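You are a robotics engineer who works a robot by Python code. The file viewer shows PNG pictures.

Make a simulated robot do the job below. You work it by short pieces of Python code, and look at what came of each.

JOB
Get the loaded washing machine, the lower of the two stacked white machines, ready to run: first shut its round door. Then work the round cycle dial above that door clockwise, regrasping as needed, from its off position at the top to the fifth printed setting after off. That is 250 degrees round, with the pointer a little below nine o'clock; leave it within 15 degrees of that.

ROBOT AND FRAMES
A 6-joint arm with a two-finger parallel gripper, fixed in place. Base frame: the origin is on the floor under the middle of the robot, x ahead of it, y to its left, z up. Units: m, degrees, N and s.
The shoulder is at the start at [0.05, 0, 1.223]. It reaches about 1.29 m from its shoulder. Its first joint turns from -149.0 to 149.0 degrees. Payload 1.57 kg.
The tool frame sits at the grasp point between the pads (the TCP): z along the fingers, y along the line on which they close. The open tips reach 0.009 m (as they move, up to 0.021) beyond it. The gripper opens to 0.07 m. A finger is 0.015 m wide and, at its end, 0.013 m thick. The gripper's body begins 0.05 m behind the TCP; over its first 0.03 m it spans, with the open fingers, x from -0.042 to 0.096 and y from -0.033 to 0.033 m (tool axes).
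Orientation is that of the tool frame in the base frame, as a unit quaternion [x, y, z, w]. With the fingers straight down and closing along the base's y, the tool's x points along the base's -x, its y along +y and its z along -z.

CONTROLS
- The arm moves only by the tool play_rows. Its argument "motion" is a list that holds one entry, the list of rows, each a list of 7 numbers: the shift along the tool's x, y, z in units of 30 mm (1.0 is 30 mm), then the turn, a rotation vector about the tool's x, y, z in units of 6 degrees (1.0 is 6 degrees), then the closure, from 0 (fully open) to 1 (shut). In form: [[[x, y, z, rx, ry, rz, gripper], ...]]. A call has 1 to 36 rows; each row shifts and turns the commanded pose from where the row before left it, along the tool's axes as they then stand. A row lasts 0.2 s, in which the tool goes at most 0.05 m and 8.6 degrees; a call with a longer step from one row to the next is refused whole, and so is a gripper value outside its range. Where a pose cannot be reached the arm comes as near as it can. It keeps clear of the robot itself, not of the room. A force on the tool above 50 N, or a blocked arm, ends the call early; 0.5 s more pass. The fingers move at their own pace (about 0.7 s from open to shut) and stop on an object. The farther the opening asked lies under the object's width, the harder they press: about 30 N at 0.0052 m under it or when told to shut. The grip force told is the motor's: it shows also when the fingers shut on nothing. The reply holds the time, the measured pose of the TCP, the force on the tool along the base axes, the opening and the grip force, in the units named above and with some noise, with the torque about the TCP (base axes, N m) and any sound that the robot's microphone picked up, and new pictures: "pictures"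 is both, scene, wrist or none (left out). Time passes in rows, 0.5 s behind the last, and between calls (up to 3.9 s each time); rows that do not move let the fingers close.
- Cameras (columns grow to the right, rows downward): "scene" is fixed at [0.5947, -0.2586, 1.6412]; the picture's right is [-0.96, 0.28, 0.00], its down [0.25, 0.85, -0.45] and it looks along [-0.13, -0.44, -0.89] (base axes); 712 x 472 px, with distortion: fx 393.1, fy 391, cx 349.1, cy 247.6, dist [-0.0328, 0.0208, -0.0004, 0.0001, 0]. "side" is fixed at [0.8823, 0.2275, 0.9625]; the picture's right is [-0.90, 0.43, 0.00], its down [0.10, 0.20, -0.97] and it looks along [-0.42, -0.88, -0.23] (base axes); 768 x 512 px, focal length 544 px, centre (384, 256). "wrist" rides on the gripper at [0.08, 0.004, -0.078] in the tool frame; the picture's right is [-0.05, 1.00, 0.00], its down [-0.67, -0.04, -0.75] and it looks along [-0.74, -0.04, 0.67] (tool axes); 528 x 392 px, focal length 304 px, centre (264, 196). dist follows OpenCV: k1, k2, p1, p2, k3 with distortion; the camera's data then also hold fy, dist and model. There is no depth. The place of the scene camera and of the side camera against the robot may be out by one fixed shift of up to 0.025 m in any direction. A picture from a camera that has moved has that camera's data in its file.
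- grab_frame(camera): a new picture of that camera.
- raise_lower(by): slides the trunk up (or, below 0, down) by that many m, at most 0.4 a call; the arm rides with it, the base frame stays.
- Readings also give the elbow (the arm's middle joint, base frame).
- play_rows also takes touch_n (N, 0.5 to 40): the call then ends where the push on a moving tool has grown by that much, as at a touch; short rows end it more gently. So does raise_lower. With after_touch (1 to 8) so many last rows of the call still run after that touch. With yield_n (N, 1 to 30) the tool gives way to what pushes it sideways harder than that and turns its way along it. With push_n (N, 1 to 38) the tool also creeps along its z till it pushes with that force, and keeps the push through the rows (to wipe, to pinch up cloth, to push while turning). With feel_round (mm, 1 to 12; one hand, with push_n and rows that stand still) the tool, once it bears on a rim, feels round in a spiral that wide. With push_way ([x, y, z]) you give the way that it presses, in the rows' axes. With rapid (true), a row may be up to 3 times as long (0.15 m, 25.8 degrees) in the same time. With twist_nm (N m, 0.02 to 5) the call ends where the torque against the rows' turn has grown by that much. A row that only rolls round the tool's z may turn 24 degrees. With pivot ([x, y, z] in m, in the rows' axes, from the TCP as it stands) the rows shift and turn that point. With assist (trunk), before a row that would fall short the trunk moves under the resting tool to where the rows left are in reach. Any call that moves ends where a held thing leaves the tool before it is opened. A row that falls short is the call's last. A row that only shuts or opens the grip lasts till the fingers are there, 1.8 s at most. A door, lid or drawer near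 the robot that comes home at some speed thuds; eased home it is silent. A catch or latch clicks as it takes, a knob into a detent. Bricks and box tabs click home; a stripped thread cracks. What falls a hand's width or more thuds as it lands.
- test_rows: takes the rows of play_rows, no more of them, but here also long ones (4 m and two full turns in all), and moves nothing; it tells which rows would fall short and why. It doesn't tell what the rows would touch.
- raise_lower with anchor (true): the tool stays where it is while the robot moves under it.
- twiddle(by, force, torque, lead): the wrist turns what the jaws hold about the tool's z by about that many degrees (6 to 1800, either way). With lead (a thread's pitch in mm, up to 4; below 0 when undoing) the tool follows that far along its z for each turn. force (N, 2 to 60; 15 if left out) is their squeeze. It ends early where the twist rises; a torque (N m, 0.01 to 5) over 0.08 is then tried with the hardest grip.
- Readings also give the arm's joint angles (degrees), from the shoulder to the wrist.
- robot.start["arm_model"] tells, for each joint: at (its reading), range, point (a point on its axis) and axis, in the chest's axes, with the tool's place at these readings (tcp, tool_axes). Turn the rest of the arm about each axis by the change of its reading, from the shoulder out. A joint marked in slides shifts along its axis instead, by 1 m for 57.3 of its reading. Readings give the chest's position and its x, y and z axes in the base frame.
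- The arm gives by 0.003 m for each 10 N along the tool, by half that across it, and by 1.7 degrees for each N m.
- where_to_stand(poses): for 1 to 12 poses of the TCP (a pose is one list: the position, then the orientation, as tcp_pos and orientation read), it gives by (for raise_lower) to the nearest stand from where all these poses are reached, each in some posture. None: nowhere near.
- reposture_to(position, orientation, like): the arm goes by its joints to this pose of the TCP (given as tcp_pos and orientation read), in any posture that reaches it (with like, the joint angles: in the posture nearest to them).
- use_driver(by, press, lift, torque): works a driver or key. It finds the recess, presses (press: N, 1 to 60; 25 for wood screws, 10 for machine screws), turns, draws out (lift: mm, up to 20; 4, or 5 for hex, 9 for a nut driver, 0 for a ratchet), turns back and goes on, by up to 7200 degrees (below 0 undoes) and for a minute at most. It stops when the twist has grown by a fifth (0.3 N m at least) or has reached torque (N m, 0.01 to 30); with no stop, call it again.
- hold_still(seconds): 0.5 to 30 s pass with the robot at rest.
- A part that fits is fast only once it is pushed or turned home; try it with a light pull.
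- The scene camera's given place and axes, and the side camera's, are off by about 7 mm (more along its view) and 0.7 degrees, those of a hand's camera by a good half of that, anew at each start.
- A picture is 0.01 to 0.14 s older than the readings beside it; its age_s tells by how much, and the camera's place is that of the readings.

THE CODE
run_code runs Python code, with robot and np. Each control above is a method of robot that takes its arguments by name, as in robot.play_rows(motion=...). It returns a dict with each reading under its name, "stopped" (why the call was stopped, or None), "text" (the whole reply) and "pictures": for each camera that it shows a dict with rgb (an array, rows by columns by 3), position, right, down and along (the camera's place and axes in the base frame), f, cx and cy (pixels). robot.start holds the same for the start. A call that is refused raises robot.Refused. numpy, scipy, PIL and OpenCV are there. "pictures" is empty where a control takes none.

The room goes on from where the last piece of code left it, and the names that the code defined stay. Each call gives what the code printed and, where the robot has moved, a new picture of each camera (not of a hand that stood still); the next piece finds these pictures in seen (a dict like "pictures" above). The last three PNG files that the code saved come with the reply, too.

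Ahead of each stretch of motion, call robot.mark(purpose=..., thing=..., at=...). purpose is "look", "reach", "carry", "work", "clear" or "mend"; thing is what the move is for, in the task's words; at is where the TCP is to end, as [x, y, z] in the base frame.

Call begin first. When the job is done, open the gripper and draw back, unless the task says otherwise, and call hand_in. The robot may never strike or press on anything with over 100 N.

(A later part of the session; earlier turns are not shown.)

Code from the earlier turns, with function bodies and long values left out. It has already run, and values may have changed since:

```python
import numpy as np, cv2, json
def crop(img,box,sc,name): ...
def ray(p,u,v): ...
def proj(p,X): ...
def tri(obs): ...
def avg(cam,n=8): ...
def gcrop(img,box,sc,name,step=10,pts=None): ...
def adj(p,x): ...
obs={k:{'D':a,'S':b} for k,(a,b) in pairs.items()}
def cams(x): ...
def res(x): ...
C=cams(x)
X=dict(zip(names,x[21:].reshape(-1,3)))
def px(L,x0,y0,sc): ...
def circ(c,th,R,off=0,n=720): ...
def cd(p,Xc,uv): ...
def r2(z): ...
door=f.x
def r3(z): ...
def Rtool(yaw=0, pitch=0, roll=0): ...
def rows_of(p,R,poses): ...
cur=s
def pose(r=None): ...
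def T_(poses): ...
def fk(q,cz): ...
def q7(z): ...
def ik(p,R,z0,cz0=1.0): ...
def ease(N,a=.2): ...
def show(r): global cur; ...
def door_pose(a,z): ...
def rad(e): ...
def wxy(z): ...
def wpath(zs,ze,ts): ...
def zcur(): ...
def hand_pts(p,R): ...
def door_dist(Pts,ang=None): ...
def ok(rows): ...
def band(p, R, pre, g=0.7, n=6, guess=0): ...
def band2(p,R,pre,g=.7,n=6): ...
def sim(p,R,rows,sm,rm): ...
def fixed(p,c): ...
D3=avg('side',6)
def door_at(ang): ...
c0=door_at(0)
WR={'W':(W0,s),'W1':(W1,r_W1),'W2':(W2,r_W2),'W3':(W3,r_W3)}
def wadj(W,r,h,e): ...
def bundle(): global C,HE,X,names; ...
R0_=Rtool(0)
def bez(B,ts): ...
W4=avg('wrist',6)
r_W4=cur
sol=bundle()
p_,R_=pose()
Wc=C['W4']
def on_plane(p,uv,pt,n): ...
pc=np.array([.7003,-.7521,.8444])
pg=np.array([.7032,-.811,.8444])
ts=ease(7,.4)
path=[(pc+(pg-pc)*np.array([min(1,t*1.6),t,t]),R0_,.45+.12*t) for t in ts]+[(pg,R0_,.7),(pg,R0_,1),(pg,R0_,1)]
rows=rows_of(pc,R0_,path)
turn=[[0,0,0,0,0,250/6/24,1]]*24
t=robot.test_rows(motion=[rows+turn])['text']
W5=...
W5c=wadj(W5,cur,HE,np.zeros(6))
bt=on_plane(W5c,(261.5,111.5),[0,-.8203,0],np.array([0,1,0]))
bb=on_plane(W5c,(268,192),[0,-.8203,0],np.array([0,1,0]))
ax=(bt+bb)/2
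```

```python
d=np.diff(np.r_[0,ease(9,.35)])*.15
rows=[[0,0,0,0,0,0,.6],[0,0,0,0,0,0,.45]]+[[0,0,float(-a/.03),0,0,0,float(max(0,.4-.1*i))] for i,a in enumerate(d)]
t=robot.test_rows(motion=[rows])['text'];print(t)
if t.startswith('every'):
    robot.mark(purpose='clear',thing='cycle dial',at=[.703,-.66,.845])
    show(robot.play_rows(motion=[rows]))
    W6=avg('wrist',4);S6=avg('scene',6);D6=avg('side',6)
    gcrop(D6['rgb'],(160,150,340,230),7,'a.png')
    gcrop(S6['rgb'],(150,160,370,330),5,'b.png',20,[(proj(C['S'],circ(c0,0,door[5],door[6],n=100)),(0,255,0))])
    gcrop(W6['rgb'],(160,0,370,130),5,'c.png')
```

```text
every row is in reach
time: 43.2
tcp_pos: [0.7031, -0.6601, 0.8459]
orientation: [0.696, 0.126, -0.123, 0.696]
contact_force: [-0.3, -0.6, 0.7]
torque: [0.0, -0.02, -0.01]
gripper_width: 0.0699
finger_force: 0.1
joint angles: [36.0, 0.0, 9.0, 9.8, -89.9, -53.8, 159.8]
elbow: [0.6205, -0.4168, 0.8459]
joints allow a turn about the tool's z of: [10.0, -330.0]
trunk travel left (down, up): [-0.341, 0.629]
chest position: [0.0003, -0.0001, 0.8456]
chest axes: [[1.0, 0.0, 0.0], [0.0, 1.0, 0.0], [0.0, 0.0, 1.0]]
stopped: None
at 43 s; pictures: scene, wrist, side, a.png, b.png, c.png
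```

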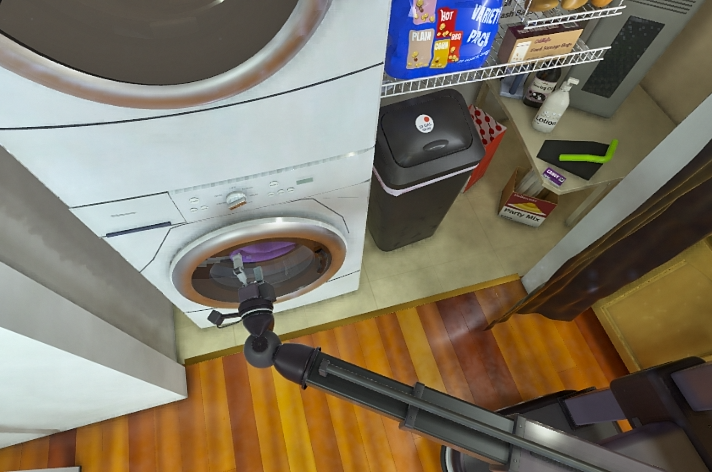

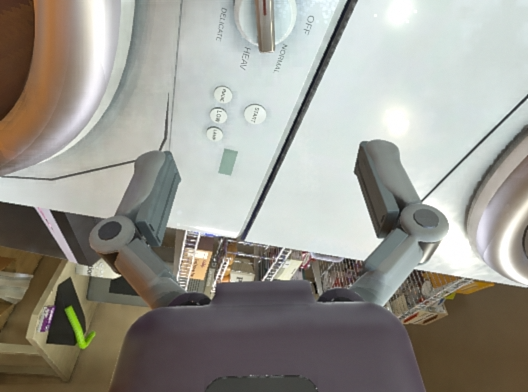

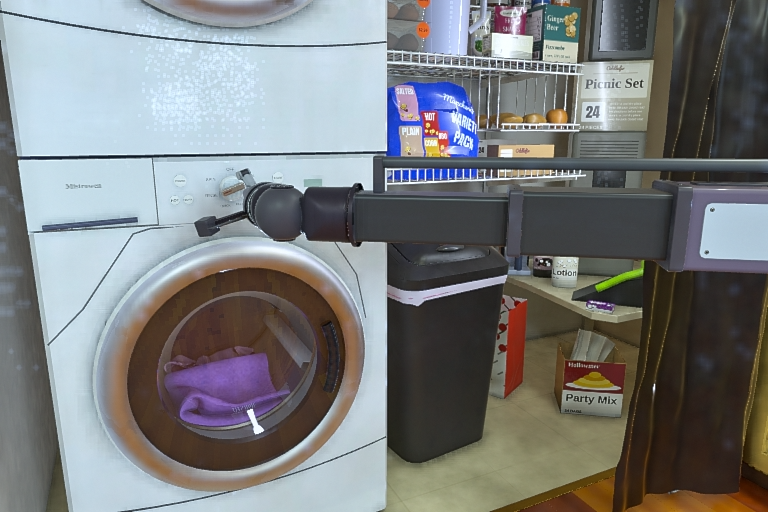

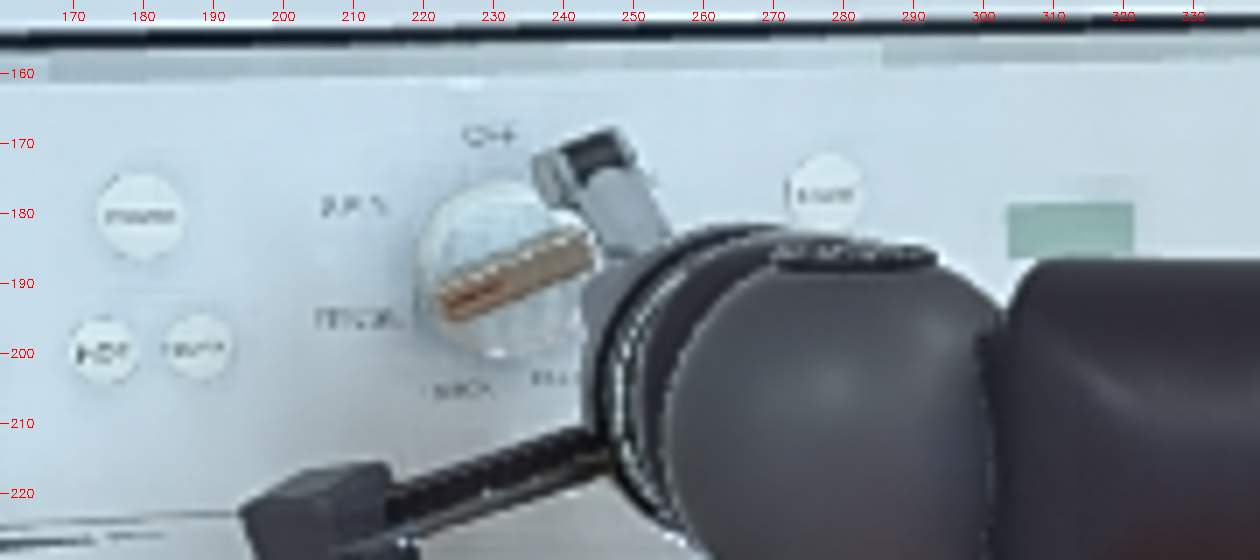

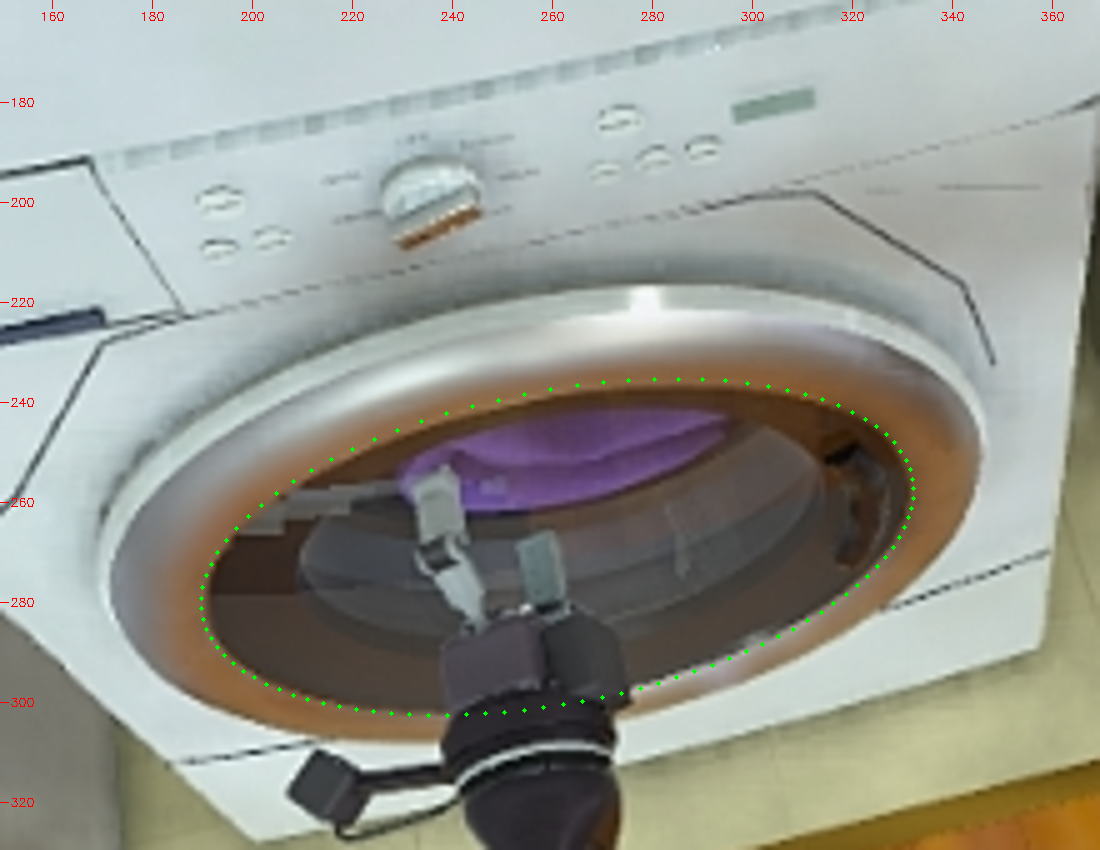

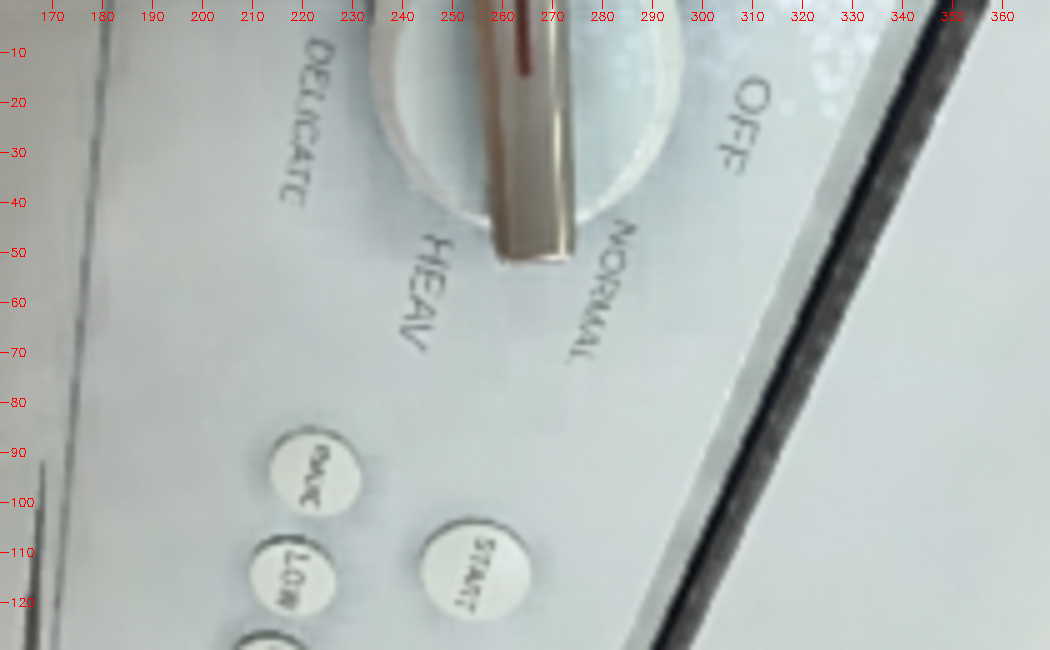

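```python
ny=np.array([0,1,0])
def ang(p,tail,head):
    a=on_plane(p,tail,[0,-.8203,0],ny);b=on_plane(p,head,[0,-.8203,0],ny);d=b-a
    return np.degrees(np.arctan2(-d[0],d[2]))%360
print('side',ang(C['D'],(243.7,185),(223,193.3)),'wrist',ang(wadj(W6,cur,HE,np.zeros(6)),(266.5,51),(263.6,0)))
g=lambda p:cv2.cvtColor(p['rgb'][260:495,90:330],cv2.COLOR_RGB2GRAY).astype(np.float32)
print('door shift px',cv2.phaseCorrelate(g(D3),g(D6)))
```

```text
side 250.4535712580049 wrist 249.45996075213517
door shift px ((-3.344729034893135e-05, -0.012539668146857252), 0.9917467988861932)
at 43 s; pictures: none, as the robot has not moved
```

Request:
hand_in()

```text
Handed in.
```

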